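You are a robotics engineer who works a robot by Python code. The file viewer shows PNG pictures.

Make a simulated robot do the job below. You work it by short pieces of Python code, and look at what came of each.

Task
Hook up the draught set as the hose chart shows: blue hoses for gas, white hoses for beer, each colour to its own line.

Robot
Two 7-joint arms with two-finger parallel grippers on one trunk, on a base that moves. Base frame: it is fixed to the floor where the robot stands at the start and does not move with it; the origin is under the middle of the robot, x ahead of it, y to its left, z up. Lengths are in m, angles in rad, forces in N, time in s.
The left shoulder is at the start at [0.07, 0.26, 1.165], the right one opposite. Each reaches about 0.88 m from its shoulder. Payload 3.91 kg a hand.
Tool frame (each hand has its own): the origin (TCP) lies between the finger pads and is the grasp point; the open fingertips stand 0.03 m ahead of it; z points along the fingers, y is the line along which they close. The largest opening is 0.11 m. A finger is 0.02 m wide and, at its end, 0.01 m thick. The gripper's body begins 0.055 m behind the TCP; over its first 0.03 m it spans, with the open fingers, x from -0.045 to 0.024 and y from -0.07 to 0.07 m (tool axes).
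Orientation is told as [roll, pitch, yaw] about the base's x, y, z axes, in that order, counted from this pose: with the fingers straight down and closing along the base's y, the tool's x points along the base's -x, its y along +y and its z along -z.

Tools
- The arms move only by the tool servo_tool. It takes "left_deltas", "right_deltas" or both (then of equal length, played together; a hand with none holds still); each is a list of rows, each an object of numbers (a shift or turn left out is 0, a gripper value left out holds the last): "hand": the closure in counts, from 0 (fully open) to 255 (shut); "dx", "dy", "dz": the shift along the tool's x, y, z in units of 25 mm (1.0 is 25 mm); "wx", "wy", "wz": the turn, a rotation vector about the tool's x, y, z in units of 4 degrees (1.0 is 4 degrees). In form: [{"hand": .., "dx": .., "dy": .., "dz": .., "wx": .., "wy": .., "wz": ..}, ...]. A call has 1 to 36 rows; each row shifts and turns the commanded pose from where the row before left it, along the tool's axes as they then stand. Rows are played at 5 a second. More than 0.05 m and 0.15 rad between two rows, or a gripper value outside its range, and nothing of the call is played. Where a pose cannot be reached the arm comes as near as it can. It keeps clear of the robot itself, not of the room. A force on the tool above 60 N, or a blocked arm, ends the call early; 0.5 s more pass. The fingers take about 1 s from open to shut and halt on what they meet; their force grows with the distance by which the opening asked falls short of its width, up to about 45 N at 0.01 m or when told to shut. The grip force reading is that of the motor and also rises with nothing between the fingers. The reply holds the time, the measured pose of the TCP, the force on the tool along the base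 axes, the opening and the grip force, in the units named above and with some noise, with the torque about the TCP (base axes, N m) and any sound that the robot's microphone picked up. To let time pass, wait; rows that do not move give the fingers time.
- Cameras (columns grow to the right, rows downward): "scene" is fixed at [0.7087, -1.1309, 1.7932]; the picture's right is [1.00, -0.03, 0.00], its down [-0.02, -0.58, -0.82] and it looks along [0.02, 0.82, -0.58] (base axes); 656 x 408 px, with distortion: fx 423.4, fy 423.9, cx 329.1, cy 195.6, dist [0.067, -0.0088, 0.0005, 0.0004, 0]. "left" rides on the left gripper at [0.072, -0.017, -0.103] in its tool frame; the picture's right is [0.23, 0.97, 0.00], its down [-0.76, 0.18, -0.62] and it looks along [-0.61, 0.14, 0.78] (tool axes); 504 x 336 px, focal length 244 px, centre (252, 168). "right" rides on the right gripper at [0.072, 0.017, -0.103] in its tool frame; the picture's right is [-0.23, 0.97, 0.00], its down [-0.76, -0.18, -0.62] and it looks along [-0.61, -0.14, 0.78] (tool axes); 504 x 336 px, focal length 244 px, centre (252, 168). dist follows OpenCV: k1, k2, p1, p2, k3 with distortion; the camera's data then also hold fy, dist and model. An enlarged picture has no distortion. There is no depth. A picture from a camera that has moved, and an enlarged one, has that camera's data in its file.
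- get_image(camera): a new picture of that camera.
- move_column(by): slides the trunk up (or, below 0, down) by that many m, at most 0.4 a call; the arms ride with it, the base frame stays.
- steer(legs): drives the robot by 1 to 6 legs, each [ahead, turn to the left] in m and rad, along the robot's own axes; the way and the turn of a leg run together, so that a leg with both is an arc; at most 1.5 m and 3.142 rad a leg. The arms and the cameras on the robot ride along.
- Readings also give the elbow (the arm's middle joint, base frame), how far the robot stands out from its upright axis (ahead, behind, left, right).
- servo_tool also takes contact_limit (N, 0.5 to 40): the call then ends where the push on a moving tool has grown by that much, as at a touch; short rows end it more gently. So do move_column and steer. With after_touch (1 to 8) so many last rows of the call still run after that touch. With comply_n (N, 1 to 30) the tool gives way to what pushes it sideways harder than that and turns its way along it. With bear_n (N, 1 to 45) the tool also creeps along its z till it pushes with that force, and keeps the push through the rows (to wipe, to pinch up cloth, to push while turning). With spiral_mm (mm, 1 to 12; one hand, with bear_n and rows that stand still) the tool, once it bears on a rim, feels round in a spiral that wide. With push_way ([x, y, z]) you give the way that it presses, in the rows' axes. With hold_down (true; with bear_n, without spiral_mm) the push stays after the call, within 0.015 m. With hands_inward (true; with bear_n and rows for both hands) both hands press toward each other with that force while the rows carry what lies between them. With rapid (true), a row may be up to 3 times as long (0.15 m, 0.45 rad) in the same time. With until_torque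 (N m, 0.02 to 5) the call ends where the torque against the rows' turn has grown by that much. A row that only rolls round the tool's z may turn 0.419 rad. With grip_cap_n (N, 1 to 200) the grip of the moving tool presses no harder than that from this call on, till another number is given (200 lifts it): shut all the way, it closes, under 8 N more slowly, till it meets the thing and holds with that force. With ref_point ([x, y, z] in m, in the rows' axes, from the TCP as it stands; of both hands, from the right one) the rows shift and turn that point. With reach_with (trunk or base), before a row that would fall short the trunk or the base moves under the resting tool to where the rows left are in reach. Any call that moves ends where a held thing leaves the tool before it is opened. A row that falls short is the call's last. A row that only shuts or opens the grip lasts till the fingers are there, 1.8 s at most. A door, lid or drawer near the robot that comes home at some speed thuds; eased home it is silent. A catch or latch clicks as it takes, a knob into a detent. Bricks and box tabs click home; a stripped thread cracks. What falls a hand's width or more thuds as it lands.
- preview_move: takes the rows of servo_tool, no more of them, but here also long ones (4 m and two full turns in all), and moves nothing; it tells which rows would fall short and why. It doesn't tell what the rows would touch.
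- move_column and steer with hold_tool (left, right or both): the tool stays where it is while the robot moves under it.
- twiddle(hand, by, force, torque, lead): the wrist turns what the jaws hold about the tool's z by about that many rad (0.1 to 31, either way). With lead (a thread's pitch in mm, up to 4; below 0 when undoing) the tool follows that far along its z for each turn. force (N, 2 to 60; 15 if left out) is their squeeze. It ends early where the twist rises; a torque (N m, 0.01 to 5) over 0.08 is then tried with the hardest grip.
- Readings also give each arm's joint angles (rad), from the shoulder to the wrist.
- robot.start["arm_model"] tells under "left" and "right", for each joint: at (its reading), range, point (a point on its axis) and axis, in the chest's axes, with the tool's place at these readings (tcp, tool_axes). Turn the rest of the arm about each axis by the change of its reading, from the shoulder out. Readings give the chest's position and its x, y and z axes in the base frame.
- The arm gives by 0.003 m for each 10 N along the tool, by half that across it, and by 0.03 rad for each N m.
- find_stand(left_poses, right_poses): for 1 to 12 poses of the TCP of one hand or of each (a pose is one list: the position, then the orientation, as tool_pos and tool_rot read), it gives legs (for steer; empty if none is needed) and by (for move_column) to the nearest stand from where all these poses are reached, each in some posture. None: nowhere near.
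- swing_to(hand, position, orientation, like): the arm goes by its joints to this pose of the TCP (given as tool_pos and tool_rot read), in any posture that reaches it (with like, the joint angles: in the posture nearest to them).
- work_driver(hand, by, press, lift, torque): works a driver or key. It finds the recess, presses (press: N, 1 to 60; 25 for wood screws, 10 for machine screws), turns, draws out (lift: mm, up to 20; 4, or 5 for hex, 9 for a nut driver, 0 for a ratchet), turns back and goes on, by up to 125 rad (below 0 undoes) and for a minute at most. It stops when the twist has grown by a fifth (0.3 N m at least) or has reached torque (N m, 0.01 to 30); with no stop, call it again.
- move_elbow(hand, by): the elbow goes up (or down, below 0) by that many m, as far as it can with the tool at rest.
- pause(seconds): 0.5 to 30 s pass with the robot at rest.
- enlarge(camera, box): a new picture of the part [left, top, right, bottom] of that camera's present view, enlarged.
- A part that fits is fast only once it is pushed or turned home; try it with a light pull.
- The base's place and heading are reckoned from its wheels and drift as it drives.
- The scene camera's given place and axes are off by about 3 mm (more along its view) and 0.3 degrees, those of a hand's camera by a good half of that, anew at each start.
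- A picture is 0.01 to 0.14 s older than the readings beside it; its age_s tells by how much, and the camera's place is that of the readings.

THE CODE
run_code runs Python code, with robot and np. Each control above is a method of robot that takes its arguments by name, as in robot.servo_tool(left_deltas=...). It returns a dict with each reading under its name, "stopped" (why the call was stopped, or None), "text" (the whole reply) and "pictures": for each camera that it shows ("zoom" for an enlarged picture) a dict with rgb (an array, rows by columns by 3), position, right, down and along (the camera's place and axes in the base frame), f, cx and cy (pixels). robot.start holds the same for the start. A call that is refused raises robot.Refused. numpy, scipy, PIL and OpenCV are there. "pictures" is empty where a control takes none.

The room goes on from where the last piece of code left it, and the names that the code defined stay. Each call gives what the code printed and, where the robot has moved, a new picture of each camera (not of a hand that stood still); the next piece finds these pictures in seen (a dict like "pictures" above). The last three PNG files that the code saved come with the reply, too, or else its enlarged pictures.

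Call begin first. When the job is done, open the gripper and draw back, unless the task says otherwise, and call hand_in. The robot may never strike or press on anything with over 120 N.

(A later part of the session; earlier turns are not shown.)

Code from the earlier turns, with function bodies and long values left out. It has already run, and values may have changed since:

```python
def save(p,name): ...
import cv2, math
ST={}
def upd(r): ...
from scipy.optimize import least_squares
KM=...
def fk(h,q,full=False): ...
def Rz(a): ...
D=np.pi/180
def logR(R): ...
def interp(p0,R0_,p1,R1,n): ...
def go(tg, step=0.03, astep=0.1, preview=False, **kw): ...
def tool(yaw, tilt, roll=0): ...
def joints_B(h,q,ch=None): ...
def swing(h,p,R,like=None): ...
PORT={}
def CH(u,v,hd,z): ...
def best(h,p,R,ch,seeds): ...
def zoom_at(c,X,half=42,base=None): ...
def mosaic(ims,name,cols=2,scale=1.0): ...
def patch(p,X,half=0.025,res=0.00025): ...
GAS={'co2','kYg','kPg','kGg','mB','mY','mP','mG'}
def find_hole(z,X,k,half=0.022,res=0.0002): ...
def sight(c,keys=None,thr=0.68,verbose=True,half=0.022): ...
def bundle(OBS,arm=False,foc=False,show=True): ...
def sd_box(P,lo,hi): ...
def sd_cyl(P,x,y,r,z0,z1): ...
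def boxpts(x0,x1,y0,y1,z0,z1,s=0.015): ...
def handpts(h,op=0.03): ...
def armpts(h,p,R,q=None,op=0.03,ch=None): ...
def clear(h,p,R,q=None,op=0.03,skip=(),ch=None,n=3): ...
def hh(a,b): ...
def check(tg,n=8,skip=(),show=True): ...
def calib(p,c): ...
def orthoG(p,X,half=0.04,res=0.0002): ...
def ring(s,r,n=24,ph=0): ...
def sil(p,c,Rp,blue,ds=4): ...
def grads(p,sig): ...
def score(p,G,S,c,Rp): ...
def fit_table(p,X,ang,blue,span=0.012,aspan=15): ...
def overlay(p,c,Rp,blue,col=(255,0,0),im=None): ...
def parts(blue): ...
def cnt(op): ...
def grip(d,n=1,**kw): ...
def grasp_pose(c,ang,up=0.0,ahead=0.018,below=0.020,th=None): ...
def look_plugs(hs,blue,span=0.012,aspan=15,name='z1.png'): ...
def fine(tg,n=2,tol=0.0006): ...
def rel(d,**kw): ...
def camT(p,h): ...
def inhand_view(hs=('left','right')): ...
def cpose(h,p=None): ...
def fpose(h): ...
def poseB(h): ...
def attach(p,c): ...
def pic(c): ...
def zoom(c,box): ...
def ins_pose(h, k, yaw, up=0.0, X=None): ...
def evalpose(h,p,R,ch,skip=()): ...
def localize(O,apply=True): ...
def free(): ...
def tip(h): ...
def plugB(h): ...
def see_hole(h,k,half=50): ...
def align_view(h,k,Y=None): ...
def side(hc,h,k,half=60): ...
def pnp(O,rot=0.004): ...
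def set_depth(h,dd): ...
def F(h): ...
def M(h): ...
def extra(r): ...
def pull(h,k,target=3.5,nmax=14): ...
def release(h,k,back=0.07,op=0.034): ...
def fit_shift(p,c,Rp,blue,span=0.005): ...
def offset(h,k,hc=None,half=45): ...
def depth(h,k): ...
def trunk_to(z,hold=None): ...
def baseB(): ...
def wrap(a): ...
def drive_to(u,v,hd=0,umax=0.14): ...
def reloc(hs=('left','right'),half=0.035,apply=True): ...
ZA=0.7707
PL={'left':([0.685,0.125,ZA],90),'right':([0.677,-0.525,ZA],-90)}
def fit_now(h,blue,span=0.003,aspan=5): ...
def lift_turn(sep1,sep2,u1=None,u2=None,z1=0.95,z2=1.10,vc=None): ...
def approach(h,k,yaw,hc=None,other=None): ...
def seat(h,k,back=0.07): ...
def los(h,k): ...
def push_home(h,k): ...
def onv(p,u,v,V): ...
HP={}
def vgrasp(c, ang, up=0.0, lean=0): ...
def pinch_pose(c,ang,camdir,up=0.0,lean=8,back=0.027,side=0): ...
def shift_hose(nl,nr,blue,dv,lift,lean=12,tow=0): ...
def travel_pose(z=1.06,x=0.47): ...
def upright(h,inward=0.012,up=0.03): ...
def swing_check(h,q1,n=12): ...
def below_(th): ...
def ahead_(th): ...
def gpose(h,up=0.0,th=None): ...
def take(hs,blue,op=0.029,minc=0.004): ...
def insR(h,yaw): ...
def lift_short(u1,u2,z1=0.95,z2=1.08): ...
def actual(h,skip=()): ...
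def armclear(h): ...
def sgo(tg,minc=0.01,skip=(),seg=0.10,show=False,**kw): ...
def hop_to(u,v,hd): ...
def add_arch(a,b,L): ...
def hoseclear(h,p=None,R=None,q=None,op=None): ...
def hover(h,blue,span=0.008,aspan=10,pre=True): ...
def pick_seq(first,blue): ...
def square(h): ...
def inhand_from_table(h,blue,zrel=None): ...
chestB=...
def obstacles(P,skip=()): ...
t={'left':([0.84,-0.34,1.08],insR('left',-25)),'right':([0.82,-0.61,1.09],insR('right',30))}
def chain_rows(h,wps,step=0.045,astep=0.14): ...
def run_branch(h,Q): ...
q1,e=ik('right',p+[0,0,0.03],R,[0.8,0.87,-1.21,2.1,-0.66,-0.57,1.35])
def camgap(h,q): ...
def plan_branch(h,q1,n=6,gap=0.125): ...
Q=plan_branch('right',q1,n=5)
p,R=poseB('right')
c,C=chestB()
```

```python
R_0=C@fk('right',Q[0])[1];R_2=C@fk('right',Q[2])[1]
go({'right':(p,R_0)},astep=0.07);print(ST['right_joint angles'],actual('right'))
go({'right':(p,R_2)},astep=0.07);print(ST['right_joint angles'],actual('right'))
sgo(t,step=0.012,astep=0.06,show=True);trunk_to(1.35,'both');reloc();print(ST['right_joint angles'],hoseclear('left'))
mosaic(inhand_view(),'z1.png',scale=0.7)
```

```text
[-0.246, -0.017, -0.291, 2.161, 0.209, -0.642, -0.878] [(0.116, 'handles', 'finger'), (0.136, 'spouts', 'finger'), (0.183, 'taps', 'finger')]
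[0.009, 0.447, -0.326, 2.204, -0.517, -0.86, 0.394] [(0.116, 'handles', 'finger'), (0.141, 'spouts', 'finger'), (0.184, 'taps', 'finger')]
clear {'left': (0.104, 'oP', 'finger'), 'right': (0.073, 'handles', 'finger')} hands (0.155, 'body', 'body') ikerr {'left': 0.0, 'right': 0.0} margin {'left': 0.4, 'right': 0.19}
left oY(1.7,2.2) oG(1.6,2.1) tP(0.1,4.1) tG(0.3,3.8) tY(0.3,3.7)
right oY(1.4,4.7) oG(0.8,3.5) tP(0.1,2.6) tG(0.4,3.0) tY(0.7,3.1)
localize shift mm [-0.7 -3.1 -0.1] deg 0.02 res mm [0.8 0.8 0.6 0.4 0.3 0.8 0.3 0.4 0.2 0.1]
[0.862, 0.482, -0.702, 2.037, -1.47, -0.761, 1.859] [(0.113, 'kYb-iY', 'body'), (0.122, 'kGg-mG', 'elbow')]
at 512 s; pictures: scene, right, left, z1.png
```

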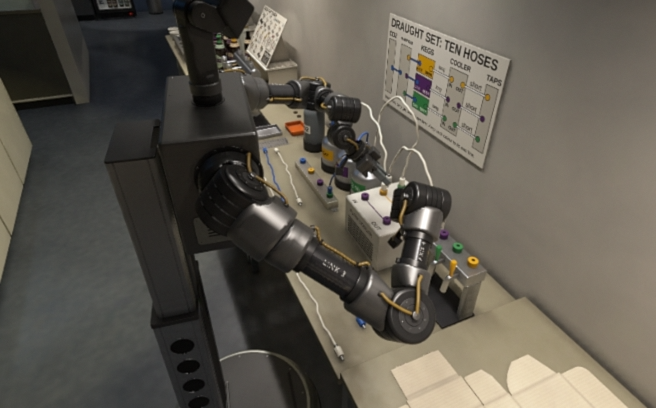

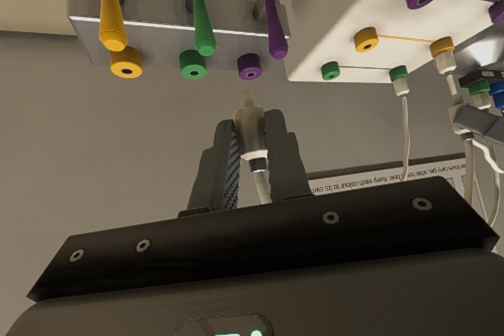

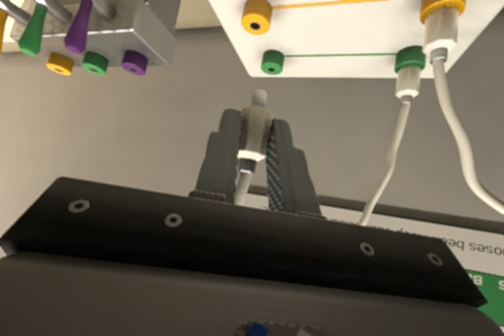

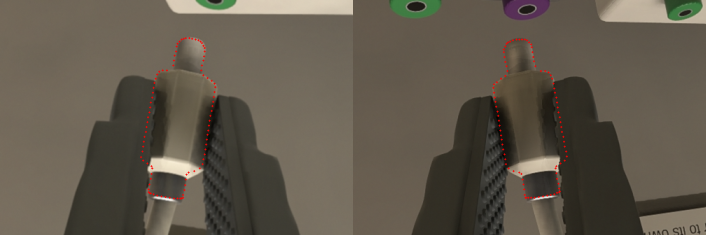

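```python
upd(robot.move_elbow(hand='right',by=0.12));print(ST['right_joint angles'])
sgo({'left':ins_pose('left','oG',-20,0.065),'right':([0.92,-0.63,1.085],insR('right',25))},step=0.012,astep=0.06,show=True)
ims=approach('left','oG',-20,'right');print(F('left'),F('right'),hoseclear('left'),armclear('left'),armclear('right'))
mosaic(ims,'z1.png',scale=0.8)
```

```text
[1.267, 0.67, -1.388, 2.068, -0.953, -0.651, 1.969]
clear {'left': (0.082, 'oG', 'finger'), 'right': (0.065, 'handles', 'finger')} hands (0.141, 'body', 'body') ikerr {'left': 0.0, 'right': 0.0} margin {'left': 0.09, 'right': 0.49}
left oG own lat 0.9 dep -1.5 (s 0.96, hole-map [ 2.1 -0.6]); side 1.1 (plug shift [0.5 0.4 0.2] s 0.13, hole s 0.96) -> offset [1.2 0.6] height 24.9
left oG own lat -1.0 dep -2.5 (s 0.86, hole-map [ 1.8 -0.5]); side 0.2 (plug shift [1.  1.2 0.8] s 0.21, hole s 0.82) -> offset [-0.8 -0.9] height 6.9
[-0.1 -0.5  0. ] [ 0.3 -0.7 -0.3] [(0.057, 'kYb-iY', 'body'), (0.07, 'kGb-iG', 'body')] (0.124, 'iY', 'j5') (0.232, 'handles', 'j5')
at 521 s; pictures: scene, right, left, z1.png
```

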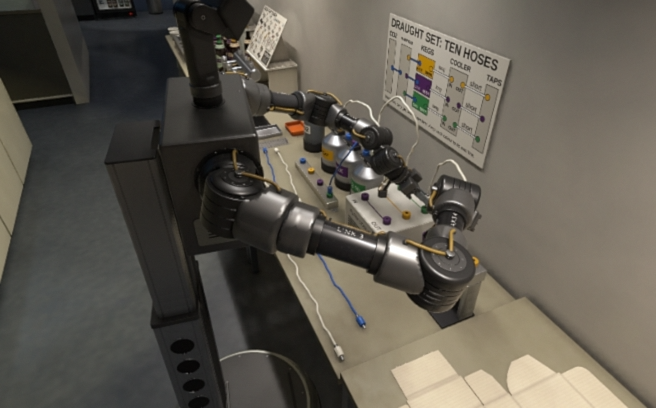

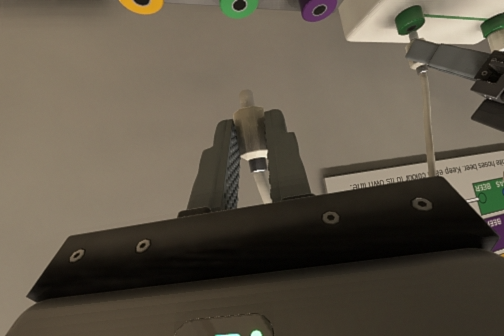

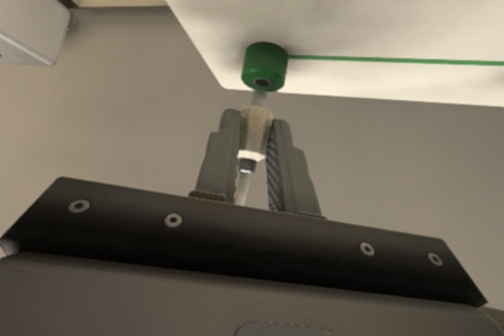

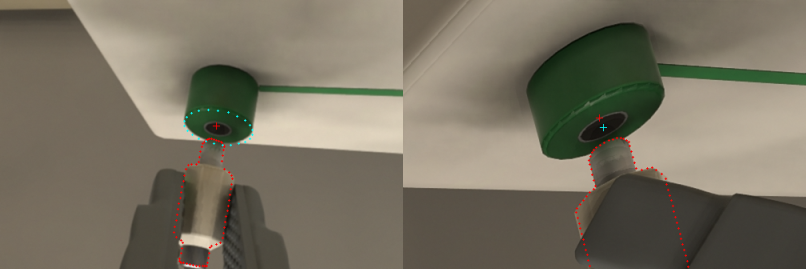

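```python
a=seat('left','oG',0.09)
print([clear('right',*ins_pose('right','tG',y,-0.013),None,0.034,['tG'],n=1) for y in(5,15,25)])
sgo({'right':ins_pose('right','tG',12,0.06)},step=0.01,astep=0.06)
ims=approach('right','tG',12,'left');print(F('right'),armclear('right'),actual('right',['tG']))
mosaic([a]+ims,'z1.png',cols=3,scale=0.7)
```

```text
touch at -5.9 [-1.9  0.8  6.2]
push [(-6.3, 7.9), (-7.1, 10.4), (-8.0, 11.2), (-11.5, 10.6)] heard snap F [-1.   0.7 10.6]
pull (depth mm, Fz) [(-12.4, 3.9), (-12.3, -2.5), (-12.3, -4.4)] mean F [ 0.3 -0.8 -5.4]
released; F [ 1.  -0.2 -0.1] op 0.0339
F [-0.4 -0.7  0.1]
[[(0.024, 'tY', 'finger')], [(0.022, 'handles', 'finger')], [(0.02, 'handles', 'finger')]]
right tG own lat 0.3 dep -1.1 (s 0.97, hole-map [ 1.6 -0.2]) -> offset [-1.1  0.2] height 25.7
right tG own lat -0.5 dep 1.8 (s 0.94, hole-map [-0.3 -0.1]) -> offset [ 1.8 -0.3] height 8.3
[-0.6  1.  -1.5] (0.164, 'handles', 'j5') [(0.037, 'handles', 'finger'), (0.04, 'tY', 'finger'), (0.042, 'tP', 'finger')]
at 542 s; pictures: scene, right, left, z1.png
```

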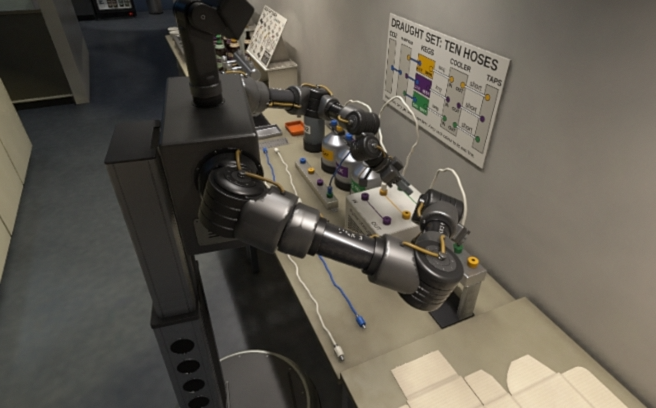

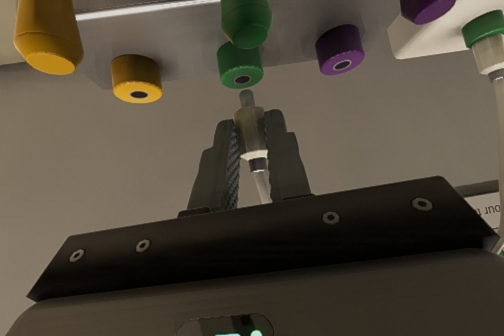

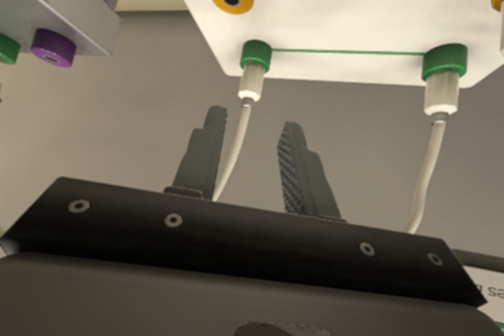

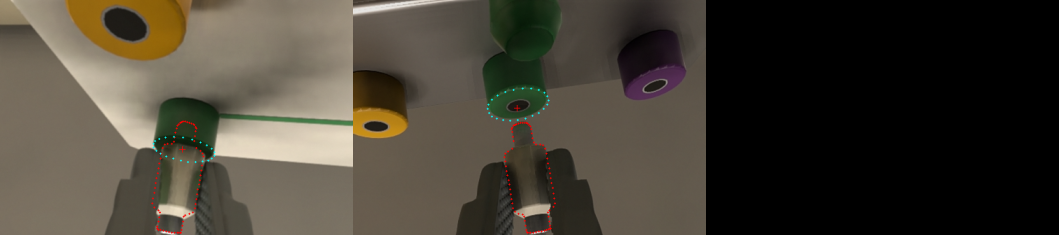

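```python
p,R=poseB('left');t={'left':(p+[-0.04,-0.02,0.0],Rz(-14*D)@R)};sgo(t,show=True);print(hoseclear('left'));upd(robot.pause(seconds=0.5))
o,hz,s,ims=offset('right','tG','left')
rel({'right':[-o[0],-o[1],0]})
a=seat('right','tG',0.09)
mosaic(ims+[a],'z1.png',cols=3,scale=0.7)
```

```text
clear {'left': (0.053, 'oG', 'finger')} hands (0.131, 'body', 'body') ikerr {'left': 0.0} margin {'left': 0.46}
[(0.079, 'kYb-iY', 'body'), (0.112, 'kGg-mG', 'elbow')]
right tG own lat 0.3 dep 0.4 (s 0.94, hole-map [-0.9 -0.7]); side 0.1 (plug shift [-1.  -0.4  0.8] s 0.20, hole s 0.26) [side unused] -> offset [0.4 0.3] height 7.7
touch at -7.0 [ 0.8 -1.1  4.2]
push [(-7.7, 6.0), (-8.1, 8.8), (-8.4, 10.3), (-12.6, 10.2)] heard snap F [ 1.2 -1.8 10.2]
pull (depth mm, Fz) [(-12.2, 2.9), (-12.6, -1.0), (-12.1, -4.4)] mean F [-0.9  2.8 -5.2]
released; F [-0.9 -0.2  0.4] op 0.0336
F [ 0.3  1.1 -0.4]
at 559 s; pictures: scene, right, left, z1.png
```

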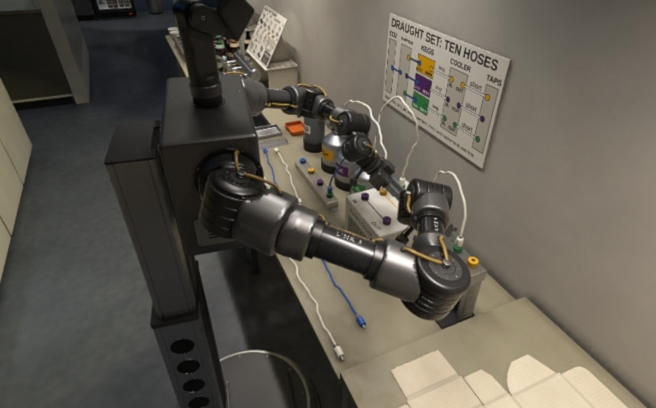

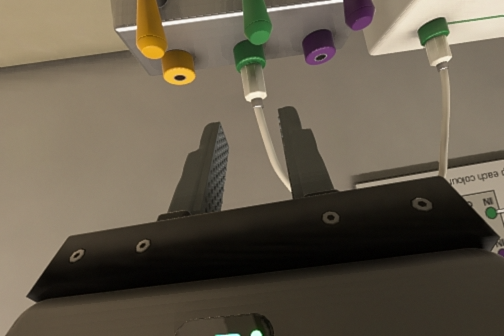

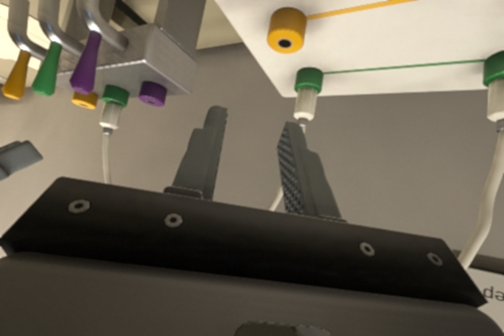

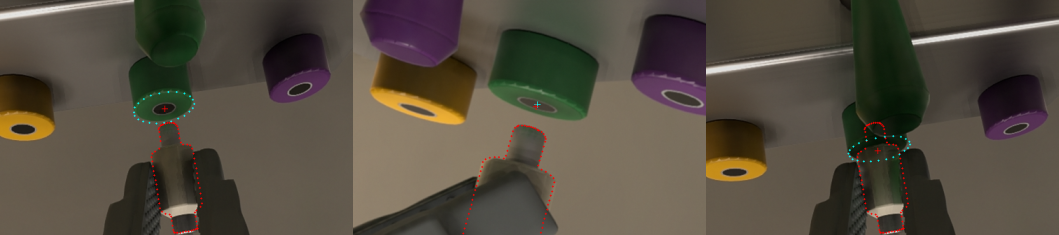

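```python
add_arch('oG','tG',0.41)
def withdraw():
    trunk_to(1.43);b=baseB();Q_=Rz(b[2]*D);o=np.r_[b[:2],0]
    sgo({'left':(o+Q_@[0.48,0.22,1.11],Q_@tool(-45,35)),'right':(o+Q_@[0.48,-0.22,1.11],Q_@tool(45,35))})
withdraw();print(ST['left_joint angles'],ST['right_joint angles'])
drive_to(0.15,0.185)
save(zoom('scene',[280,70,520,300]),'z2.png')
reloc();print(ST['left_joint angles'],ST['right_joint angles'])
```

```text
[1.131, 0.963, -1.36, 2.204, -0.956, -0.482, 1.754] [1.129, 0.969, -1.361, 2.206, -0.96, -0.485, 1.758]
drove [[0.0, -1.56], [-0.6, 0.0], [0.0, 1.56], [0.01, 0.0]] None [0.1361 0.1822 2.638 ]
left kPg(-5.3,-7.1) mB(-3.2,-8.0) mY(-3.4,-7.9) mP(-3.9,-8.0) oY(-4.4,-11.4)
right kYg(-5.2,-12.0) kPb(-3.6,-8.7) mB(-1.8,-8.3) mY(-2.1,-7.6) mP(-2.6,-7.9)
localize shift mm [3.1 8.5 0.2] deg 0.28 res mm [0.7 0.6 0.4 0.4 0.8 1.1 0.4 0.5 0.7 0.6]
[1.131, 0.962, -1.36, 2.204, -0.962, -0.483, 1.758] [1.129, 0.969, -1.358, 2.208, -0.963, -0.485, 1.759]
at 579 s; pictures: scene, right, left, z2.png
```

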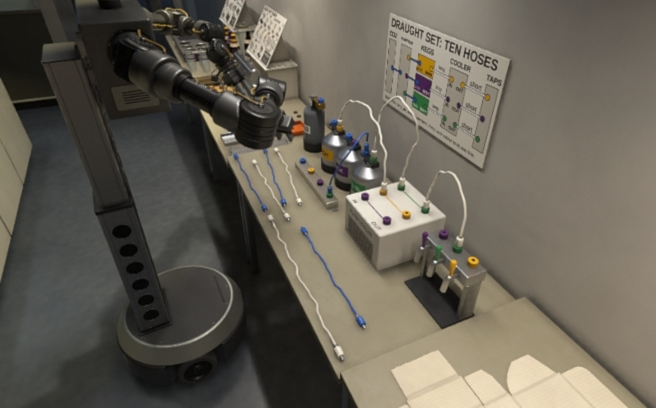

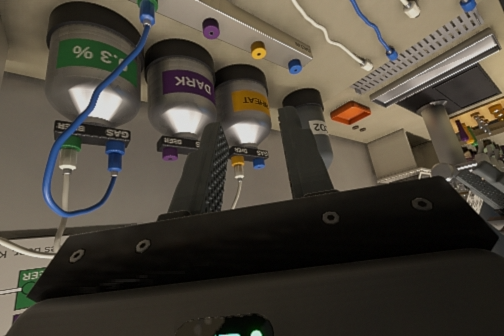

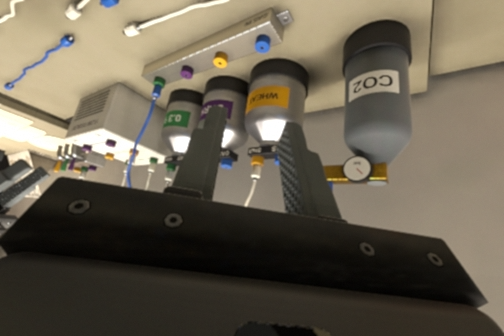

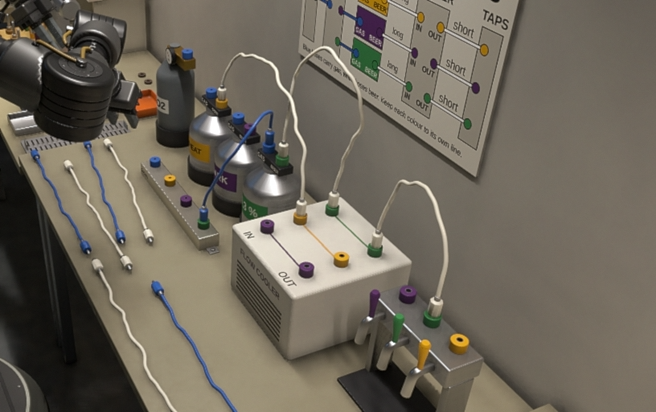

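```python
upd(robot.steer(legs=[[0.015,-baseB()[2]*D]]))
PL['left']=(np.array([0.6036,0.4124,ZA]),90.6);PL['right']=(np.array([0.609,-0.044,ZA]),-91)
sgo({'left':([0.60,0.45,0.95],tool(-90,10)),'right':([0.60,-0.05,0.95],tool(90,0))})
pick_seq('right',0)
```

```text
right theta 45 hover fit [ 0.6084 -0.0398  0.7707] -89.6 0.59
STOPPED stopped in row 11 (right hand): the force on the tool changed by as much as was asked; the commanded pose now lies on the row's line, as far along as the tool got
right touch z off mm -2.1 plug [ 0.6084 -0.0396  0.7707] -89.4 scores 0.61 0.56 lateral [-1.  -1.1] ang err 0.3
right in hand [-0.0012 -0.0001  0.0274] [ 0.7118 -0.001   0.7023] 0.44
opening 0.0176 45.3
left theta 45 hover fit [0.6034 0.4084 0.7707] 90.5 0.53
STOPPED stopped in row 11 (left hand): the force on the tool changed by as much as was asked; the commanded pose now lies on the row's line, as far along as the tool got
left touch z off mm -2.2 plug [0.6038 0.4093 0.7707] 90.6 scores 0.54 0.54 lateral [-0.1 -0.1] ang err 0.4
left in hand [-0.0021  0.0006  0.0268] [ 0.7036 -0.002   0.7106] 0.44
opening 0.0178 45.0
at 619 s; pictures: scene, right, left, z1.png
```

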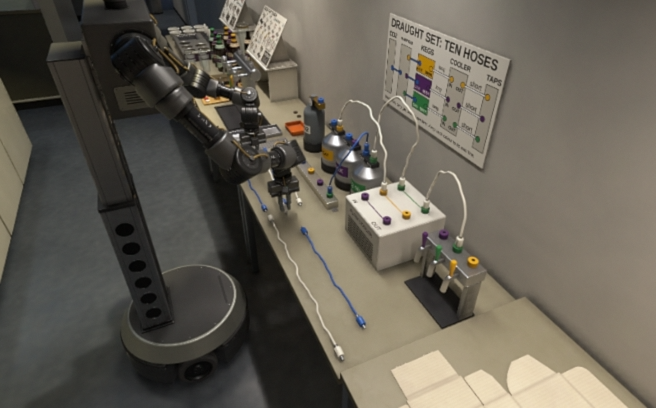

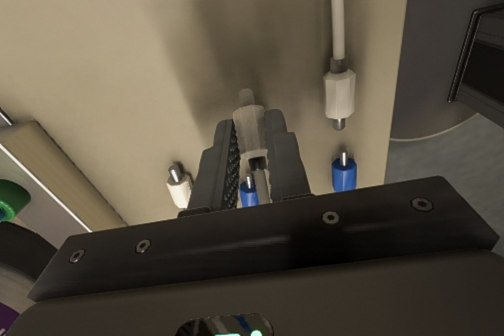

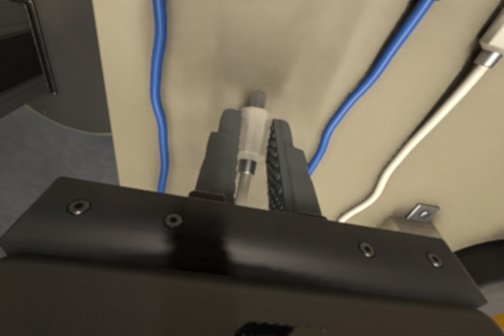

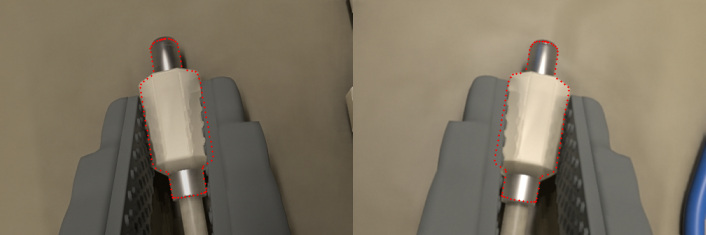

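```python
lift_short(0.60,0.63,0.93,1.09);print(ST['left_joint angles'],ST['right_joint angles'])
drive_to(0.14,-0.42)
hop_to(0.25,-0.44,-8)
print(poseB('left')[0],poseB('right')[0]);reloc()
mosaic(inhand_view(),'z1.png',scale=0.6)
```

```text
[0.84, 0.829, -1.147, 2.176, -0.827, -0.609, 1.487] [0.808, 0.853, -1.112, 2.171, -0.808, -0.579, 1.447]
drove [[0.0, -1.6], [0.61, 0.0], [0.0, 1.59]] None [ 0.1612 -0.4422  0.285 ]
drove [[0.0, 0.02], [0.09, 0.0], [0.0, -0.16]] None [ 0.25   -0.4366 -7.7937]
[ 0.7381 -0.3552  1.0888] [ 0.6992 -0.6544  1.0892]
left oP(8.3,5.6) oY(9.0,6.2)
right mB(-1.4,5.9) mY(-0.1,7.4) iP(5.9,9.9) oP(8.5,11.5) oY(8.9,12.2) tP(8.2,9.1) tY(10.3,9.3)
localize shift mm [-4.8 -7.7 -0.9] deg -0.6 res mm [1.1 1.2 1.2 0.7 0.3 1.  1.  0.6 0.6]
at 642 s; pictures: scene, right, left, z1.png
```

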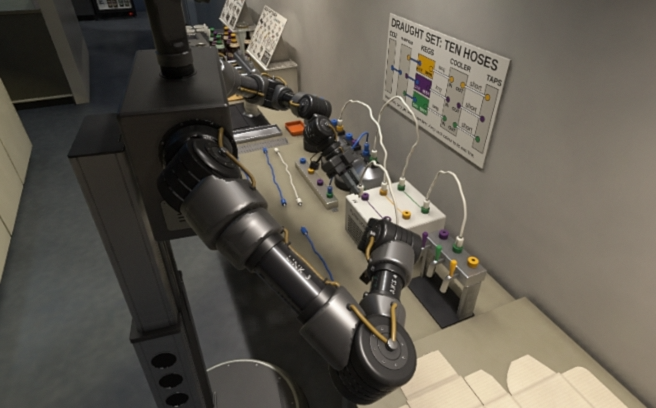

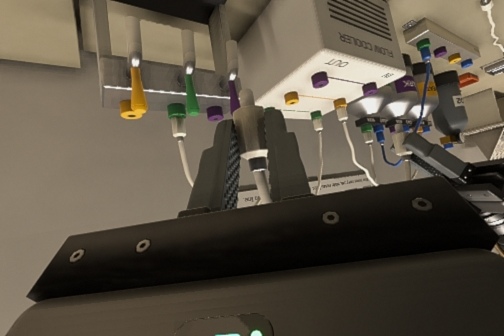

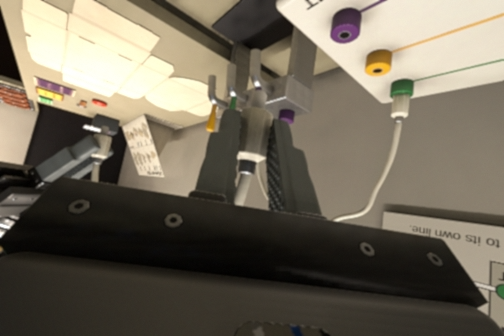

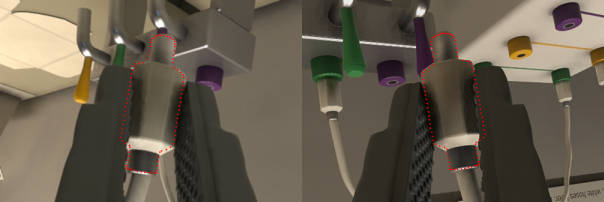

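```python
upd(robot.move_elbow(hand='right',by=0.12))
sgo({'left':ins_pose('left','oY',-22,0.075),'right':([0.85,-0.63,1.08],insR('right',25))},step=0.012,astep=0.06,show=True)
trunk_to(1.36,'both');reloc()
ims=approach('left','oY',-22,'right');print(F('left'),F('right'),hoseclear('left'),armclear('left'),armclear('right'))
a=seat('left','oY',0.08)
mosaic(ims+[a],'z1.png',cols=3,scale=0.7)
```

```text
clear {'left': (0.065, 'oG', 'finger'), 'right': (0.059, 'handles', 'finger')} hands (0.139, 'body', 'body') ikerr {'left': 0.0, 'right': 0.0} margin {'left': 0.39, 'right': 0.39}
left tP(0.7,0.9)
right oY(1.6,2.9) tP(0.1,0.1) tY(0.2,0.3)
localize shift mm [-0.4 -0.7 -0.1] deg 0.07 res mm [0.3 1.  0.5 0.4]
left oY own lat 1.0 dep -2.9 (s 0.92, hole-map [ 2.9 -0.7]); side -0.2 (plug shift [-0.5 -0.9  1.2] s 0.22, hole s 0.94) -> offset [-0.  1.] height 25.3
left oY own lat -1.0 dep -2.2 (s 0.87, hole-map [ 2.5 -0.3]); side 0.8 (plug shift [-0.4 -0.1  1.2] s 0.24, hole s 0.87) -> offset [-0.2 -1. ] height 7.4
[-0.6  0.8 -0.6] [0.5 0.7 0. ] [(0.06, 'oG-tG', 'finger'), (0.071, 'kYb-iY', 'body')] (0.143, 'iY', 'j5') (0.259, 'handles', 'j5')
STOPPED stopped in row 7 (left hand): the force on the tool changed by as much as was asked; the commanded pose now lies on the row's line, as far along as the tool got
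touch at -0.3 [-0.3  0.7 -1.5]
push [(-1.1, 2.6), (-2.7, 2.9), (-4.1, 3.2), (-5.1, 3.7), (-6.5, 8.5), (-6.5, 9.7), (-7.3, 12.0), (-11.4, 9.7)] heard snap F [-1.6 -0.1  9.7]
pull (depth mm, Fz) [(-11.6, 2.9), (-11.5, -0.7), (-11.2, -2.6), (-11.6, -6.8)] mean F [-2.3 -1.7 -6.8]
released; F [ 0.6 -0.2 -0.3] op 0.0338
F [-0.6  0.4  0. ]
at 672 s; pictures: scene, right, left, z1.png
```

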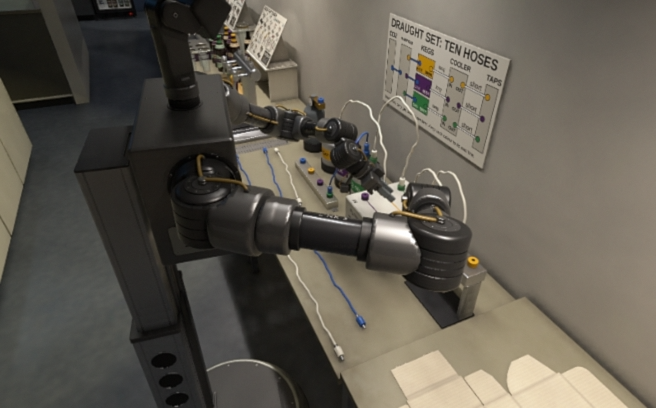

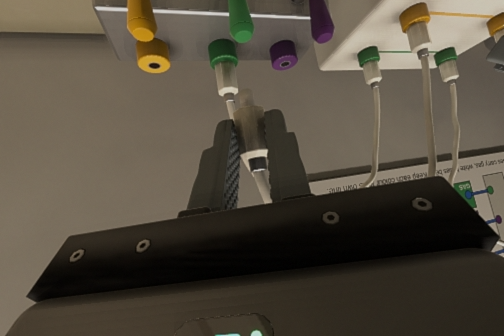

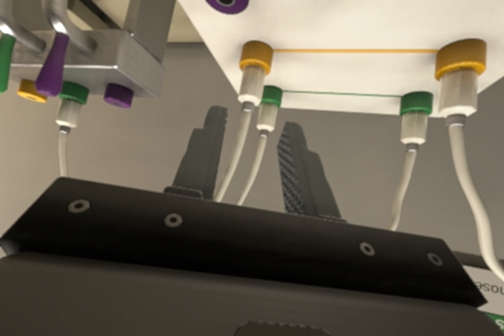

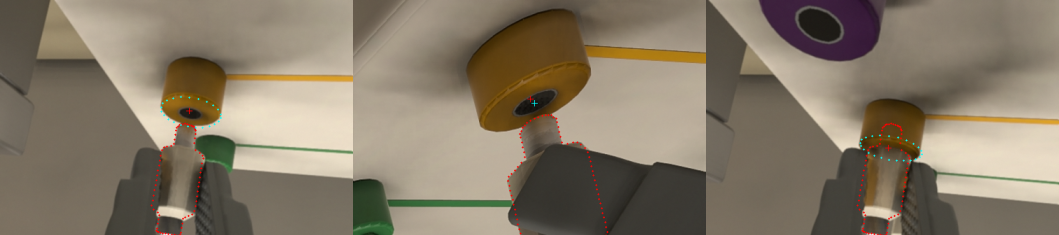

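```python
for k in('oP','oY','oG'): PORT[k][2]=0.9375
p,R=poseB('left');sgo({'left':(p+[-0.02,-0.02,0.01],Rz(-18*D)@R),'right':([0.87,-0.685,1.07],insR('right',15))},step=0.01,astep=0.06)
sgo({'right':ins_pose('right','tY',15,0.05)},step=0.008,astep=0.06);print(F('right'))
ims=approach('right','tY',15,'left');print(F('right'),armclear('right'),actual('right',['tY']))
mosaic(ims,'z1.png',scale=0.7)
```

```text
[0.8 1.4 0. ]
right tY own lat 0.3 dep -0.9 (s 0.95, hole-map [ 1.5 -1. ]); side -0.3 (plug shift [-1.3 -0.7 -1.1] s 0.20, hole s 0.94) -> offset [-0.   0.3] height 24.9
right tY own lat 0.1 dep -0.5 (s 0.93, hole-map [ 0.5 -0.9]); side 0.4 (plug shift [-1.1 -0.1 -1. ] s 0.22, hole s 0.90) -> offset [-0.5  0.1] height 6.9
[ 0.3 -0.5 -0.9] (0.185, 'handles', 'j5') [(0.031, 'tG', 'finger'), (0.036, 'handles', 'finger'), (0.045, 'taps', 'finger')]
at 679 s; pictures: scene, right, left, z1.png
```

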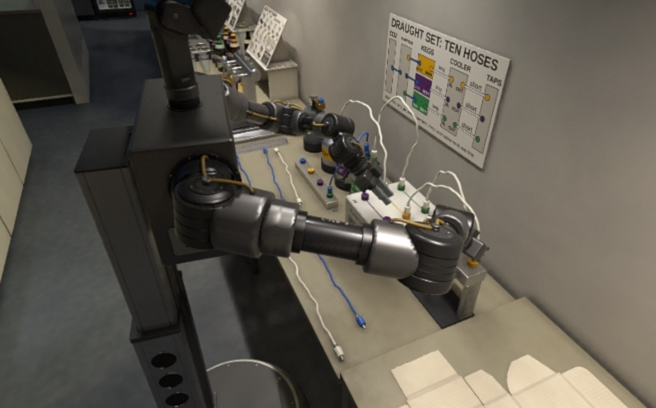

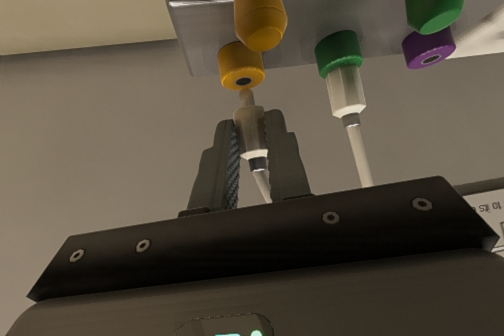

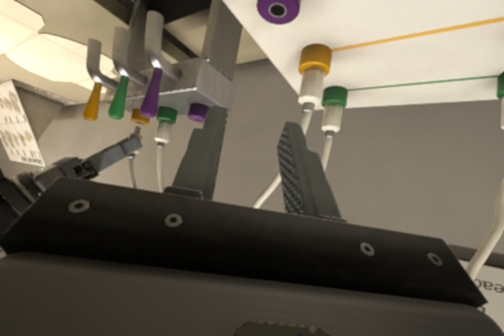

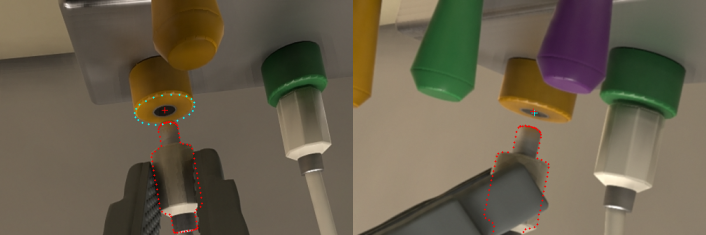

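```python
a=seat('right','tY',0.09);add_arch('oY','tY',0.41)
withdraw()
drive_to(0.255,0.265)
save(zoom('scene',[330,130,520,320]),'z2.png')
reloc();print(baseB());mosaic([a],'z1.png',cols=1,scale=0.6)
```

```text
STOPPED stopped in row 8 (right hand): the force on the tool changed by as much as was asked; the commanded pose now lies on the row's line, as far along as the tool got
touch at -1.4 [-0.3  0.4 -0.3]
push [(-1.7, 1.3), (-4.0, 3.4), (-5.6, 3.6), (-6.4, 5.2), (-7.0, 8.7), (-7.1, 9.4), (-8.2, 11.8), (-12.7, 10.2)] heard snap F [-0.4 -0.6 10.2]
pull (depth mm, Fz) [(-14.2, 3.2), (-14.3, 1.4), (-12.4, -3.5)] mean F [-0.4  2.3 -5.1]
released; F [-0.4 -0.4  0. ] op 0.0338
F [ 0.4 -0.4  0. ]
drove [[0.0, -1.57], [-0.71, 0.0], [0.0, 1.58], [0.12, 0.0]] None [ 0.246   0.2672 -0.7576]
left co2(-4.1,-10.3) kYg(-6.6,-7.5) mY(-5.3,-10.0) mP(-5.9,-10.4)
right kPb(-5.7,-9.5) mB(-4.5,-8.8)
localize shift mm [ 5.3  9.5 -0.2] deg 0.16 res mm [0.2 1.3 0.4 0.6 0.2 0.5]
[ 0.2511  0.2749 -0.6022]
at 716 s; pictures: scene, right, left, z2.png, z1.png
```

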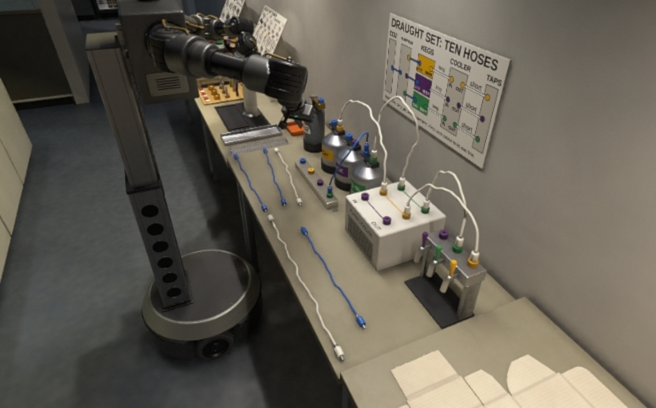

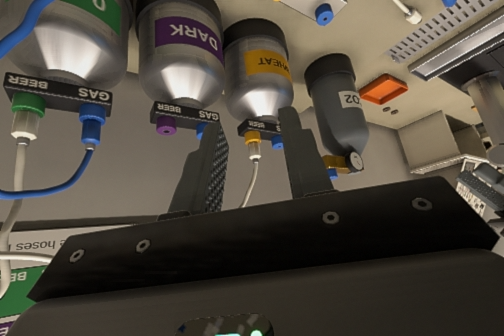

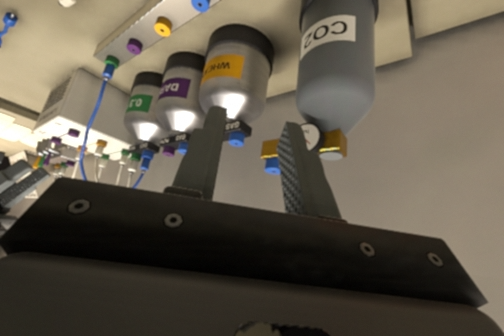

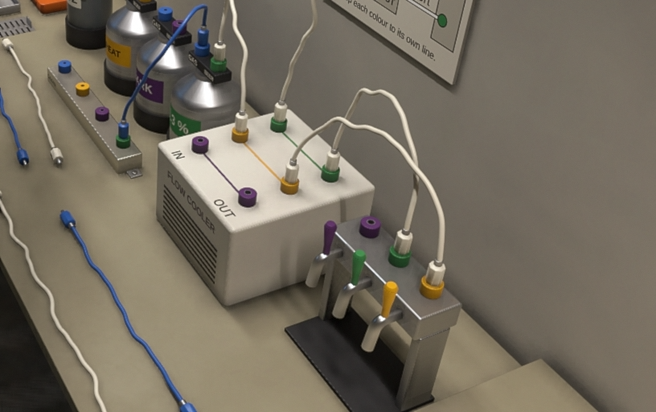

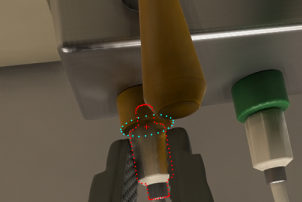

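```python
sgo({'left':([0.72,0.53,0.95],tool(-90,10)),'right':([0.67,0.03,0.96],tool(90,0))});upd(robot.pause(seconds=0.5))
PL['left']=(np.array([0.738,0.497,ZA]),90);PL['right']=HP['H1R']
look_plugs(['left'],0,0.015,15);print(hoseclear('right'))
for h in PL: print(h,clear(h,*gpose(h,0,45),None,0.03,n=4),hoseclear(h,*gpose(h,0,45),None,0.03))
pick_seq('right',0)
```

```text
left [0.7367 0.4866 0.7707] 90.6 0.42
[(0.08, 'kGg-mG', 'body'), (0.182, 'kYb-iY', 'j5')]
left [(0.001, 'table', 'finger'), (0.054, 'man', 'body'), (0.058, 'mB', 'body'), (0.06, 'co2b', 'body')] [(0.201, 'kYb-iY', 'wrist'), (0.293, 'kGg-mG', 'wrist')]
right [(0.001, 'table', 'finger'), (0.008, 'man', 'body'), (0.025, 'mP', 'body'), (0.043, 'mY', 'body')] [(0.089, 'kGg-mG', 'body'), (0.204, 'kYb-iY', 'wrist')]
right theta 47 hover fit [0.6883 0.0348 0.7707] -97.0 0.53
STOPPED stopped in row 11 (right hand): the force on the tool changed by as much as was asked; the commanded pose now lies on the row's line, as far along as the tool got
right touch z off mm -1.8 plug [0.688  0.0351 0.7707] -96.9 scores 0.54 0.55 lateral [-1.2  0.6] ang err 0.1
right in hand [-0.0009 -0.0003  0.0275] [0.7307 0.0021 0.6827] 0.44
opening 0.0177 45.7
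left theta 45 hover fit [0.7387 0.4803 0.7707] 84.2 0.49
STOPPED stopped in row 11 (left hand): the force on the tool changed by as much as was asked; the commanded pose now lies on the row's line, as far along as the tool got
left touch z off mm -1.9 plug [0.7389 0.4811 0.7707] 84.0 scores 0.52 0.55 lateral [0.8 0.5] ang err 0.3
left in hand [-0.0015  0.0006  0.0273] [0.7066 0.007  0.7075] 0.46
opening 0.0177 45.1
at 752 s; pictures: scene, right, left, z1.png
```

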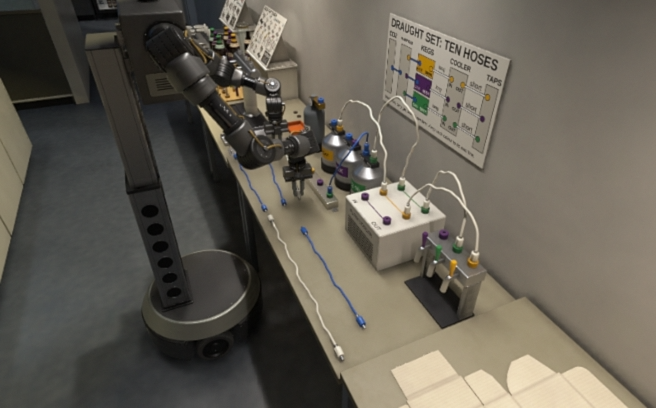

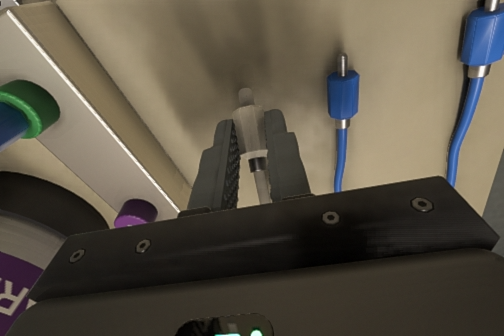

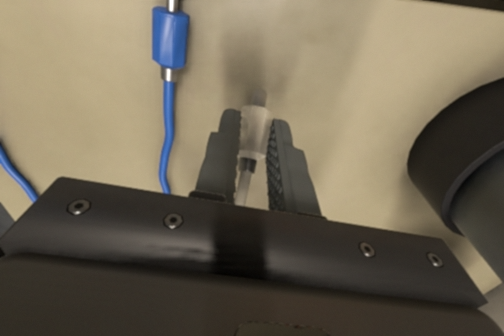

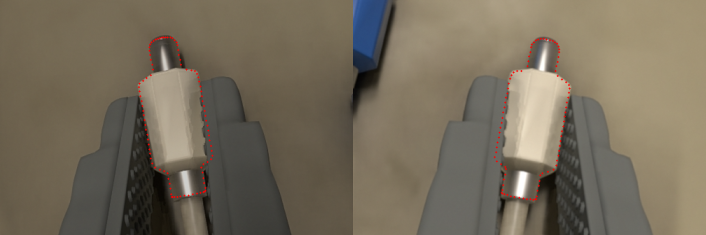

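```python
lift_short(0.69,0.72,0.95,1.09);print(ST['left_joint angles'],ST['right_joint angles'],hoseclear('right'))
drive_to(0.14,-0.40)
hop_to(0.22,-0.41,-6)
print(poseB('left')[0],poseB('right')[0]);reloc()
mosaic(inhand_view(),'z1.png',scale=0.6)
```

```text
[0.915, 0.841, -1.272, 2.192, -0.749, -0.634, 1.518] [0.841, 0.888, -1.199, 2.171, -0.693, -0.557, 1.393] [(0.118, 'kGg-mG', 'body'), (0.168, 'kYb-iY', 'body')]
drove [[0.0, -1.55], [0.67, 0.0], [0.0, 1.56]] None [ 0.1353 -0.4009 -0.8887]
drove [[0.0, -0.09], [0.09, 0.0]] None [ 0.2179 -0.4113 -6.2745]
[ 0.7003 -0.3178  1.0882] [ 0.6708 -0.6168  1.0901]
left oP(5.7,-3.6)
right mB(12.5,-1.4) mY(11.7,-0.2) iP(9.1,1.0) oP(7.4,0.4) tP(5.4,-2.7)
localize shift mm [-7.2  2.6 -0.7] deg 0.62 res mm [0.4 0.5 0.1 0.7 0.8 0.2]
at 777 s; pictures: scene, right, left, z1.png
```

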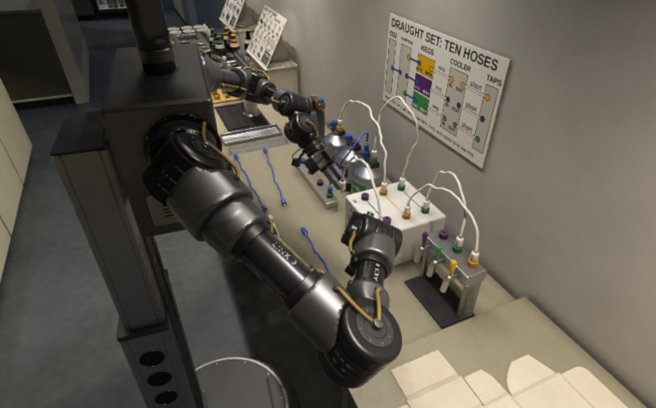

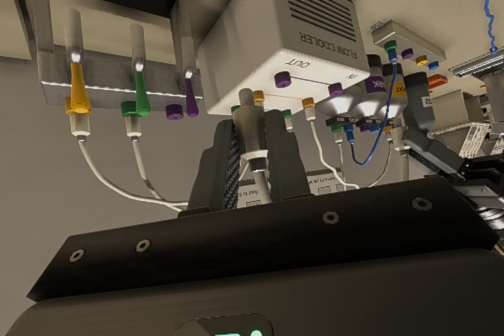

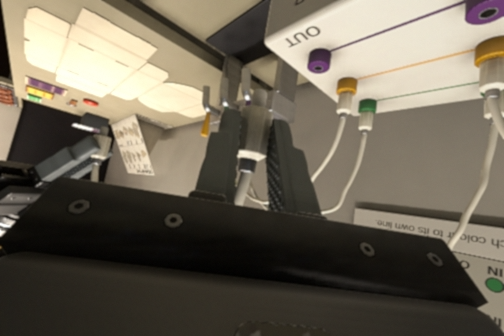

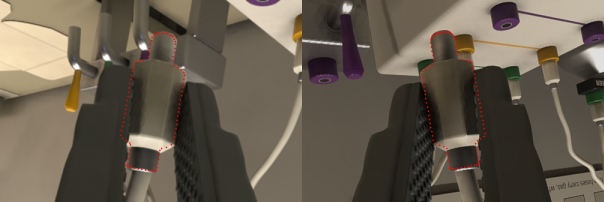

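```python
upd(robot.move_elbow(hand='right',by=0.12))
sgo({'left':ins_pose('left','oP',-32,0.07),'right':([0.785,-0.63,1.06],insR('right',28))},step=0.012,astep=0.06,show=True)
trunk_to(1.37,'both');reloc()
ims=approach('left','oP',-32,'right');print(F('left'),F('right'),hoseclear('left'),armclear('left'),armclear('right'))
a=seat('left','oP',0.09)
mosaic(ims+[a],'z1.png',cols=3,scale=0.7)
```

```text
clear {'left': (0.061, 'oY', 'finger'), 'right': (0.074, 'handles', 'finger')} hands (0.145, 'body', 'body') ikerr {'left': 0.0, 'right': 0.0} margin {'left': 0.37, 'right': 0.36}
left tP(0.7,1.4)
right oP(2.1,2.4) tP(1.2,0.4)
localize shift mm [-1.3 -1.  -0. ] deg 0.22 res mm [0.3 0.5 0.5]
left oP own lat 0.2 dep -1.3 (s 0.85, hole-map [ 0.4 -1.4]); side -0.2 (plug shift [-0.6  0.3  0.2] s 0.21, hole s 0.21) [side unused] -> offset [-1.1  0.7] height 25.6
left oP own lat -0.8 dep 0.1 (s 0.20, hole-map [ 0.5 -1.2]); side 0.6 (plug shift [0.1 0.5 1.5] s 0.26, hole s 0.14) [side unused] -> offset [-0.2 -0.8] height 7.1
[0. 0. 0.] [-0.2 -0.  -1.7] [(0.056, 'oY-tY', 'finger'), (0.106, 'kYb-iY', 'body')] (0.184, 'iP', 'j5') (0.273, 'handles', 'j5')
STOPPED stopped in row 8 (left hand): the force on the tool changed by as much as was asked; the commanded pose now lies on the row's line, as far along as the tool got
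touch at -2.0 [-3.3 -1.5 -1.6]
push [(-1.3, 3.4), (-2.4, 3.2), (-3.8, 4.0), (-5.6, 4.6), (-5.7, 7.0), (-7.3, 10.0), (-7.3, 12.5), (-7.8, 13.2), (-11.8, 9.6)] heard snap F [0.5 1.  9.6]
pull (depth mm, Fz) [(-12.4, 5.6), (-12.4, -0.1), (-12.0, -1.8), (-12.0, -5.7)] mean F [-2.4  0.2 -5.6]
released; F [0.9 0.4 0.9] op 0.0338
F [-0.3 -0.1  0.4]
at 805 s; pictures: scene, right, left, z1.png
```

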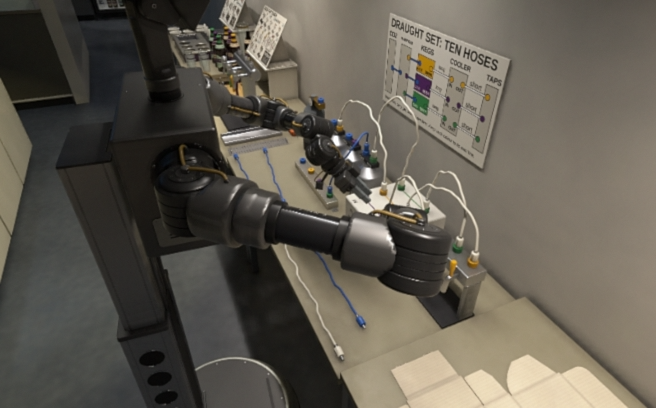

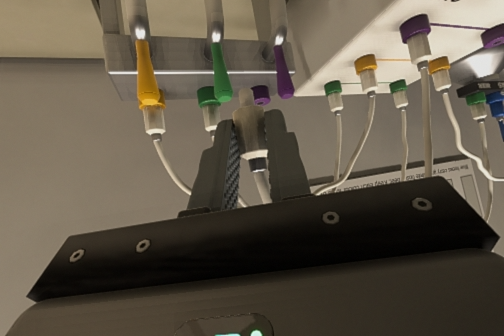

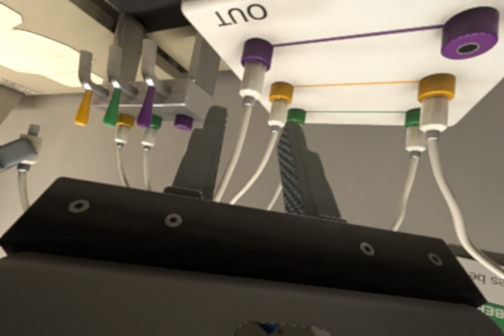

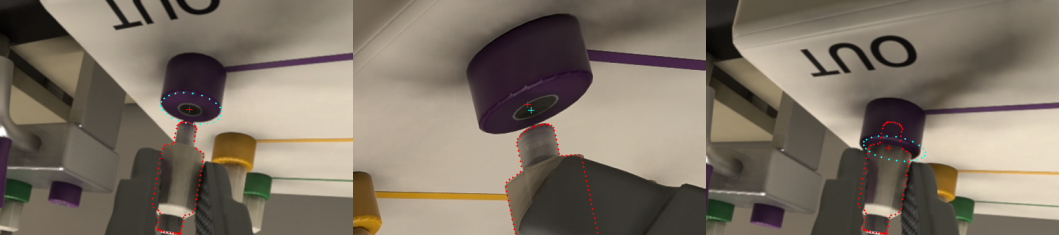

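```python
def find_hole(z,X,k,half=0.022,res=0.0002):
    im=patch(z,X,half,res);V=im.max(2).astype(np.float32)
    r=(0.0035 if k in GAS else 0.0048)/res;n=int(0.008/res);yy,xx=np.mgrid[-n:n+1,-n:n+1];rr=np.hypot(xx,yy)
    T=np.clip(rr-r+1,0,2).astype(np.float32)
    M_=cv2.matchTemplate(V,T,cv2.TM_CCOEFF_NORMED);_,sc_,_,(c,rw)=cv2.minMaxLoc(M_);c+=n;rw+=n
    sub=V[rw-n:rw+n+1,c-n:c+n+1];dark=np.median(sub[rr<r*0.7]);br=np.median(sub[(rr>r*1.3)&(rr<n)])
    m=(sub<(dark+br)/2)&(rr<r*1.35)
    if m.sum()<10: return np.array(X,float),0
    a=m.sum()/(np.pi*r*r);cx=c+xx[m].mean();cy=rw+yy[m].mean()
    if not 0.65<a<1.35 or dark>0.85*br: sc_*=0.3
    return np.array([X[0]+half-cy*res,X[1]+half-cx*res,X[2]]),sc_
sgo({'right':ins_pose('right','tP',5,0.05,X=PORT['tP']+[-0.11,0,0])},step=0.01,astep=0.06,show=True)
t={'right':ins_pose('right','tP',5,0.048,X=PORT['tP']+[-0.035,0,0])};r=sgo(t,step=0.005,contact_limit=4,show=True);print(F('right'))
t={'right':ins_pose('right','tP',5,0.03)};r=sgo(t,step=0.004,contact_limit=4,show=True,skip=['tP']);print(F('right'))
save(zoom('left',[60,60,280,207]),'z1.png');save(zoom('scene',[390,150,510,280]),'z2.png')
```

```text
clear {'right': (0.056, 'handles', 'finger')} hands (0.085, 'body', 'body') ikerr {'right': 0.0} margin {'right': 0.31}
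clear {'right': (0.041, 'handles', 'finger')} hands (0.085, 'body', 'body') ikerr {'right': 0.0} margin {'right': 0.36}
[0.1 0.1 0.4]
clear {'right': (0.032, 'tG', 'finger')} hands (0.114, 'body', 'body') ikerr {'right': 0.0} margin {'right': 0.57}
[ 0.5 -1.2  0.3]
at 814 s; pictures: scene, right, z1.png, z2.png
```

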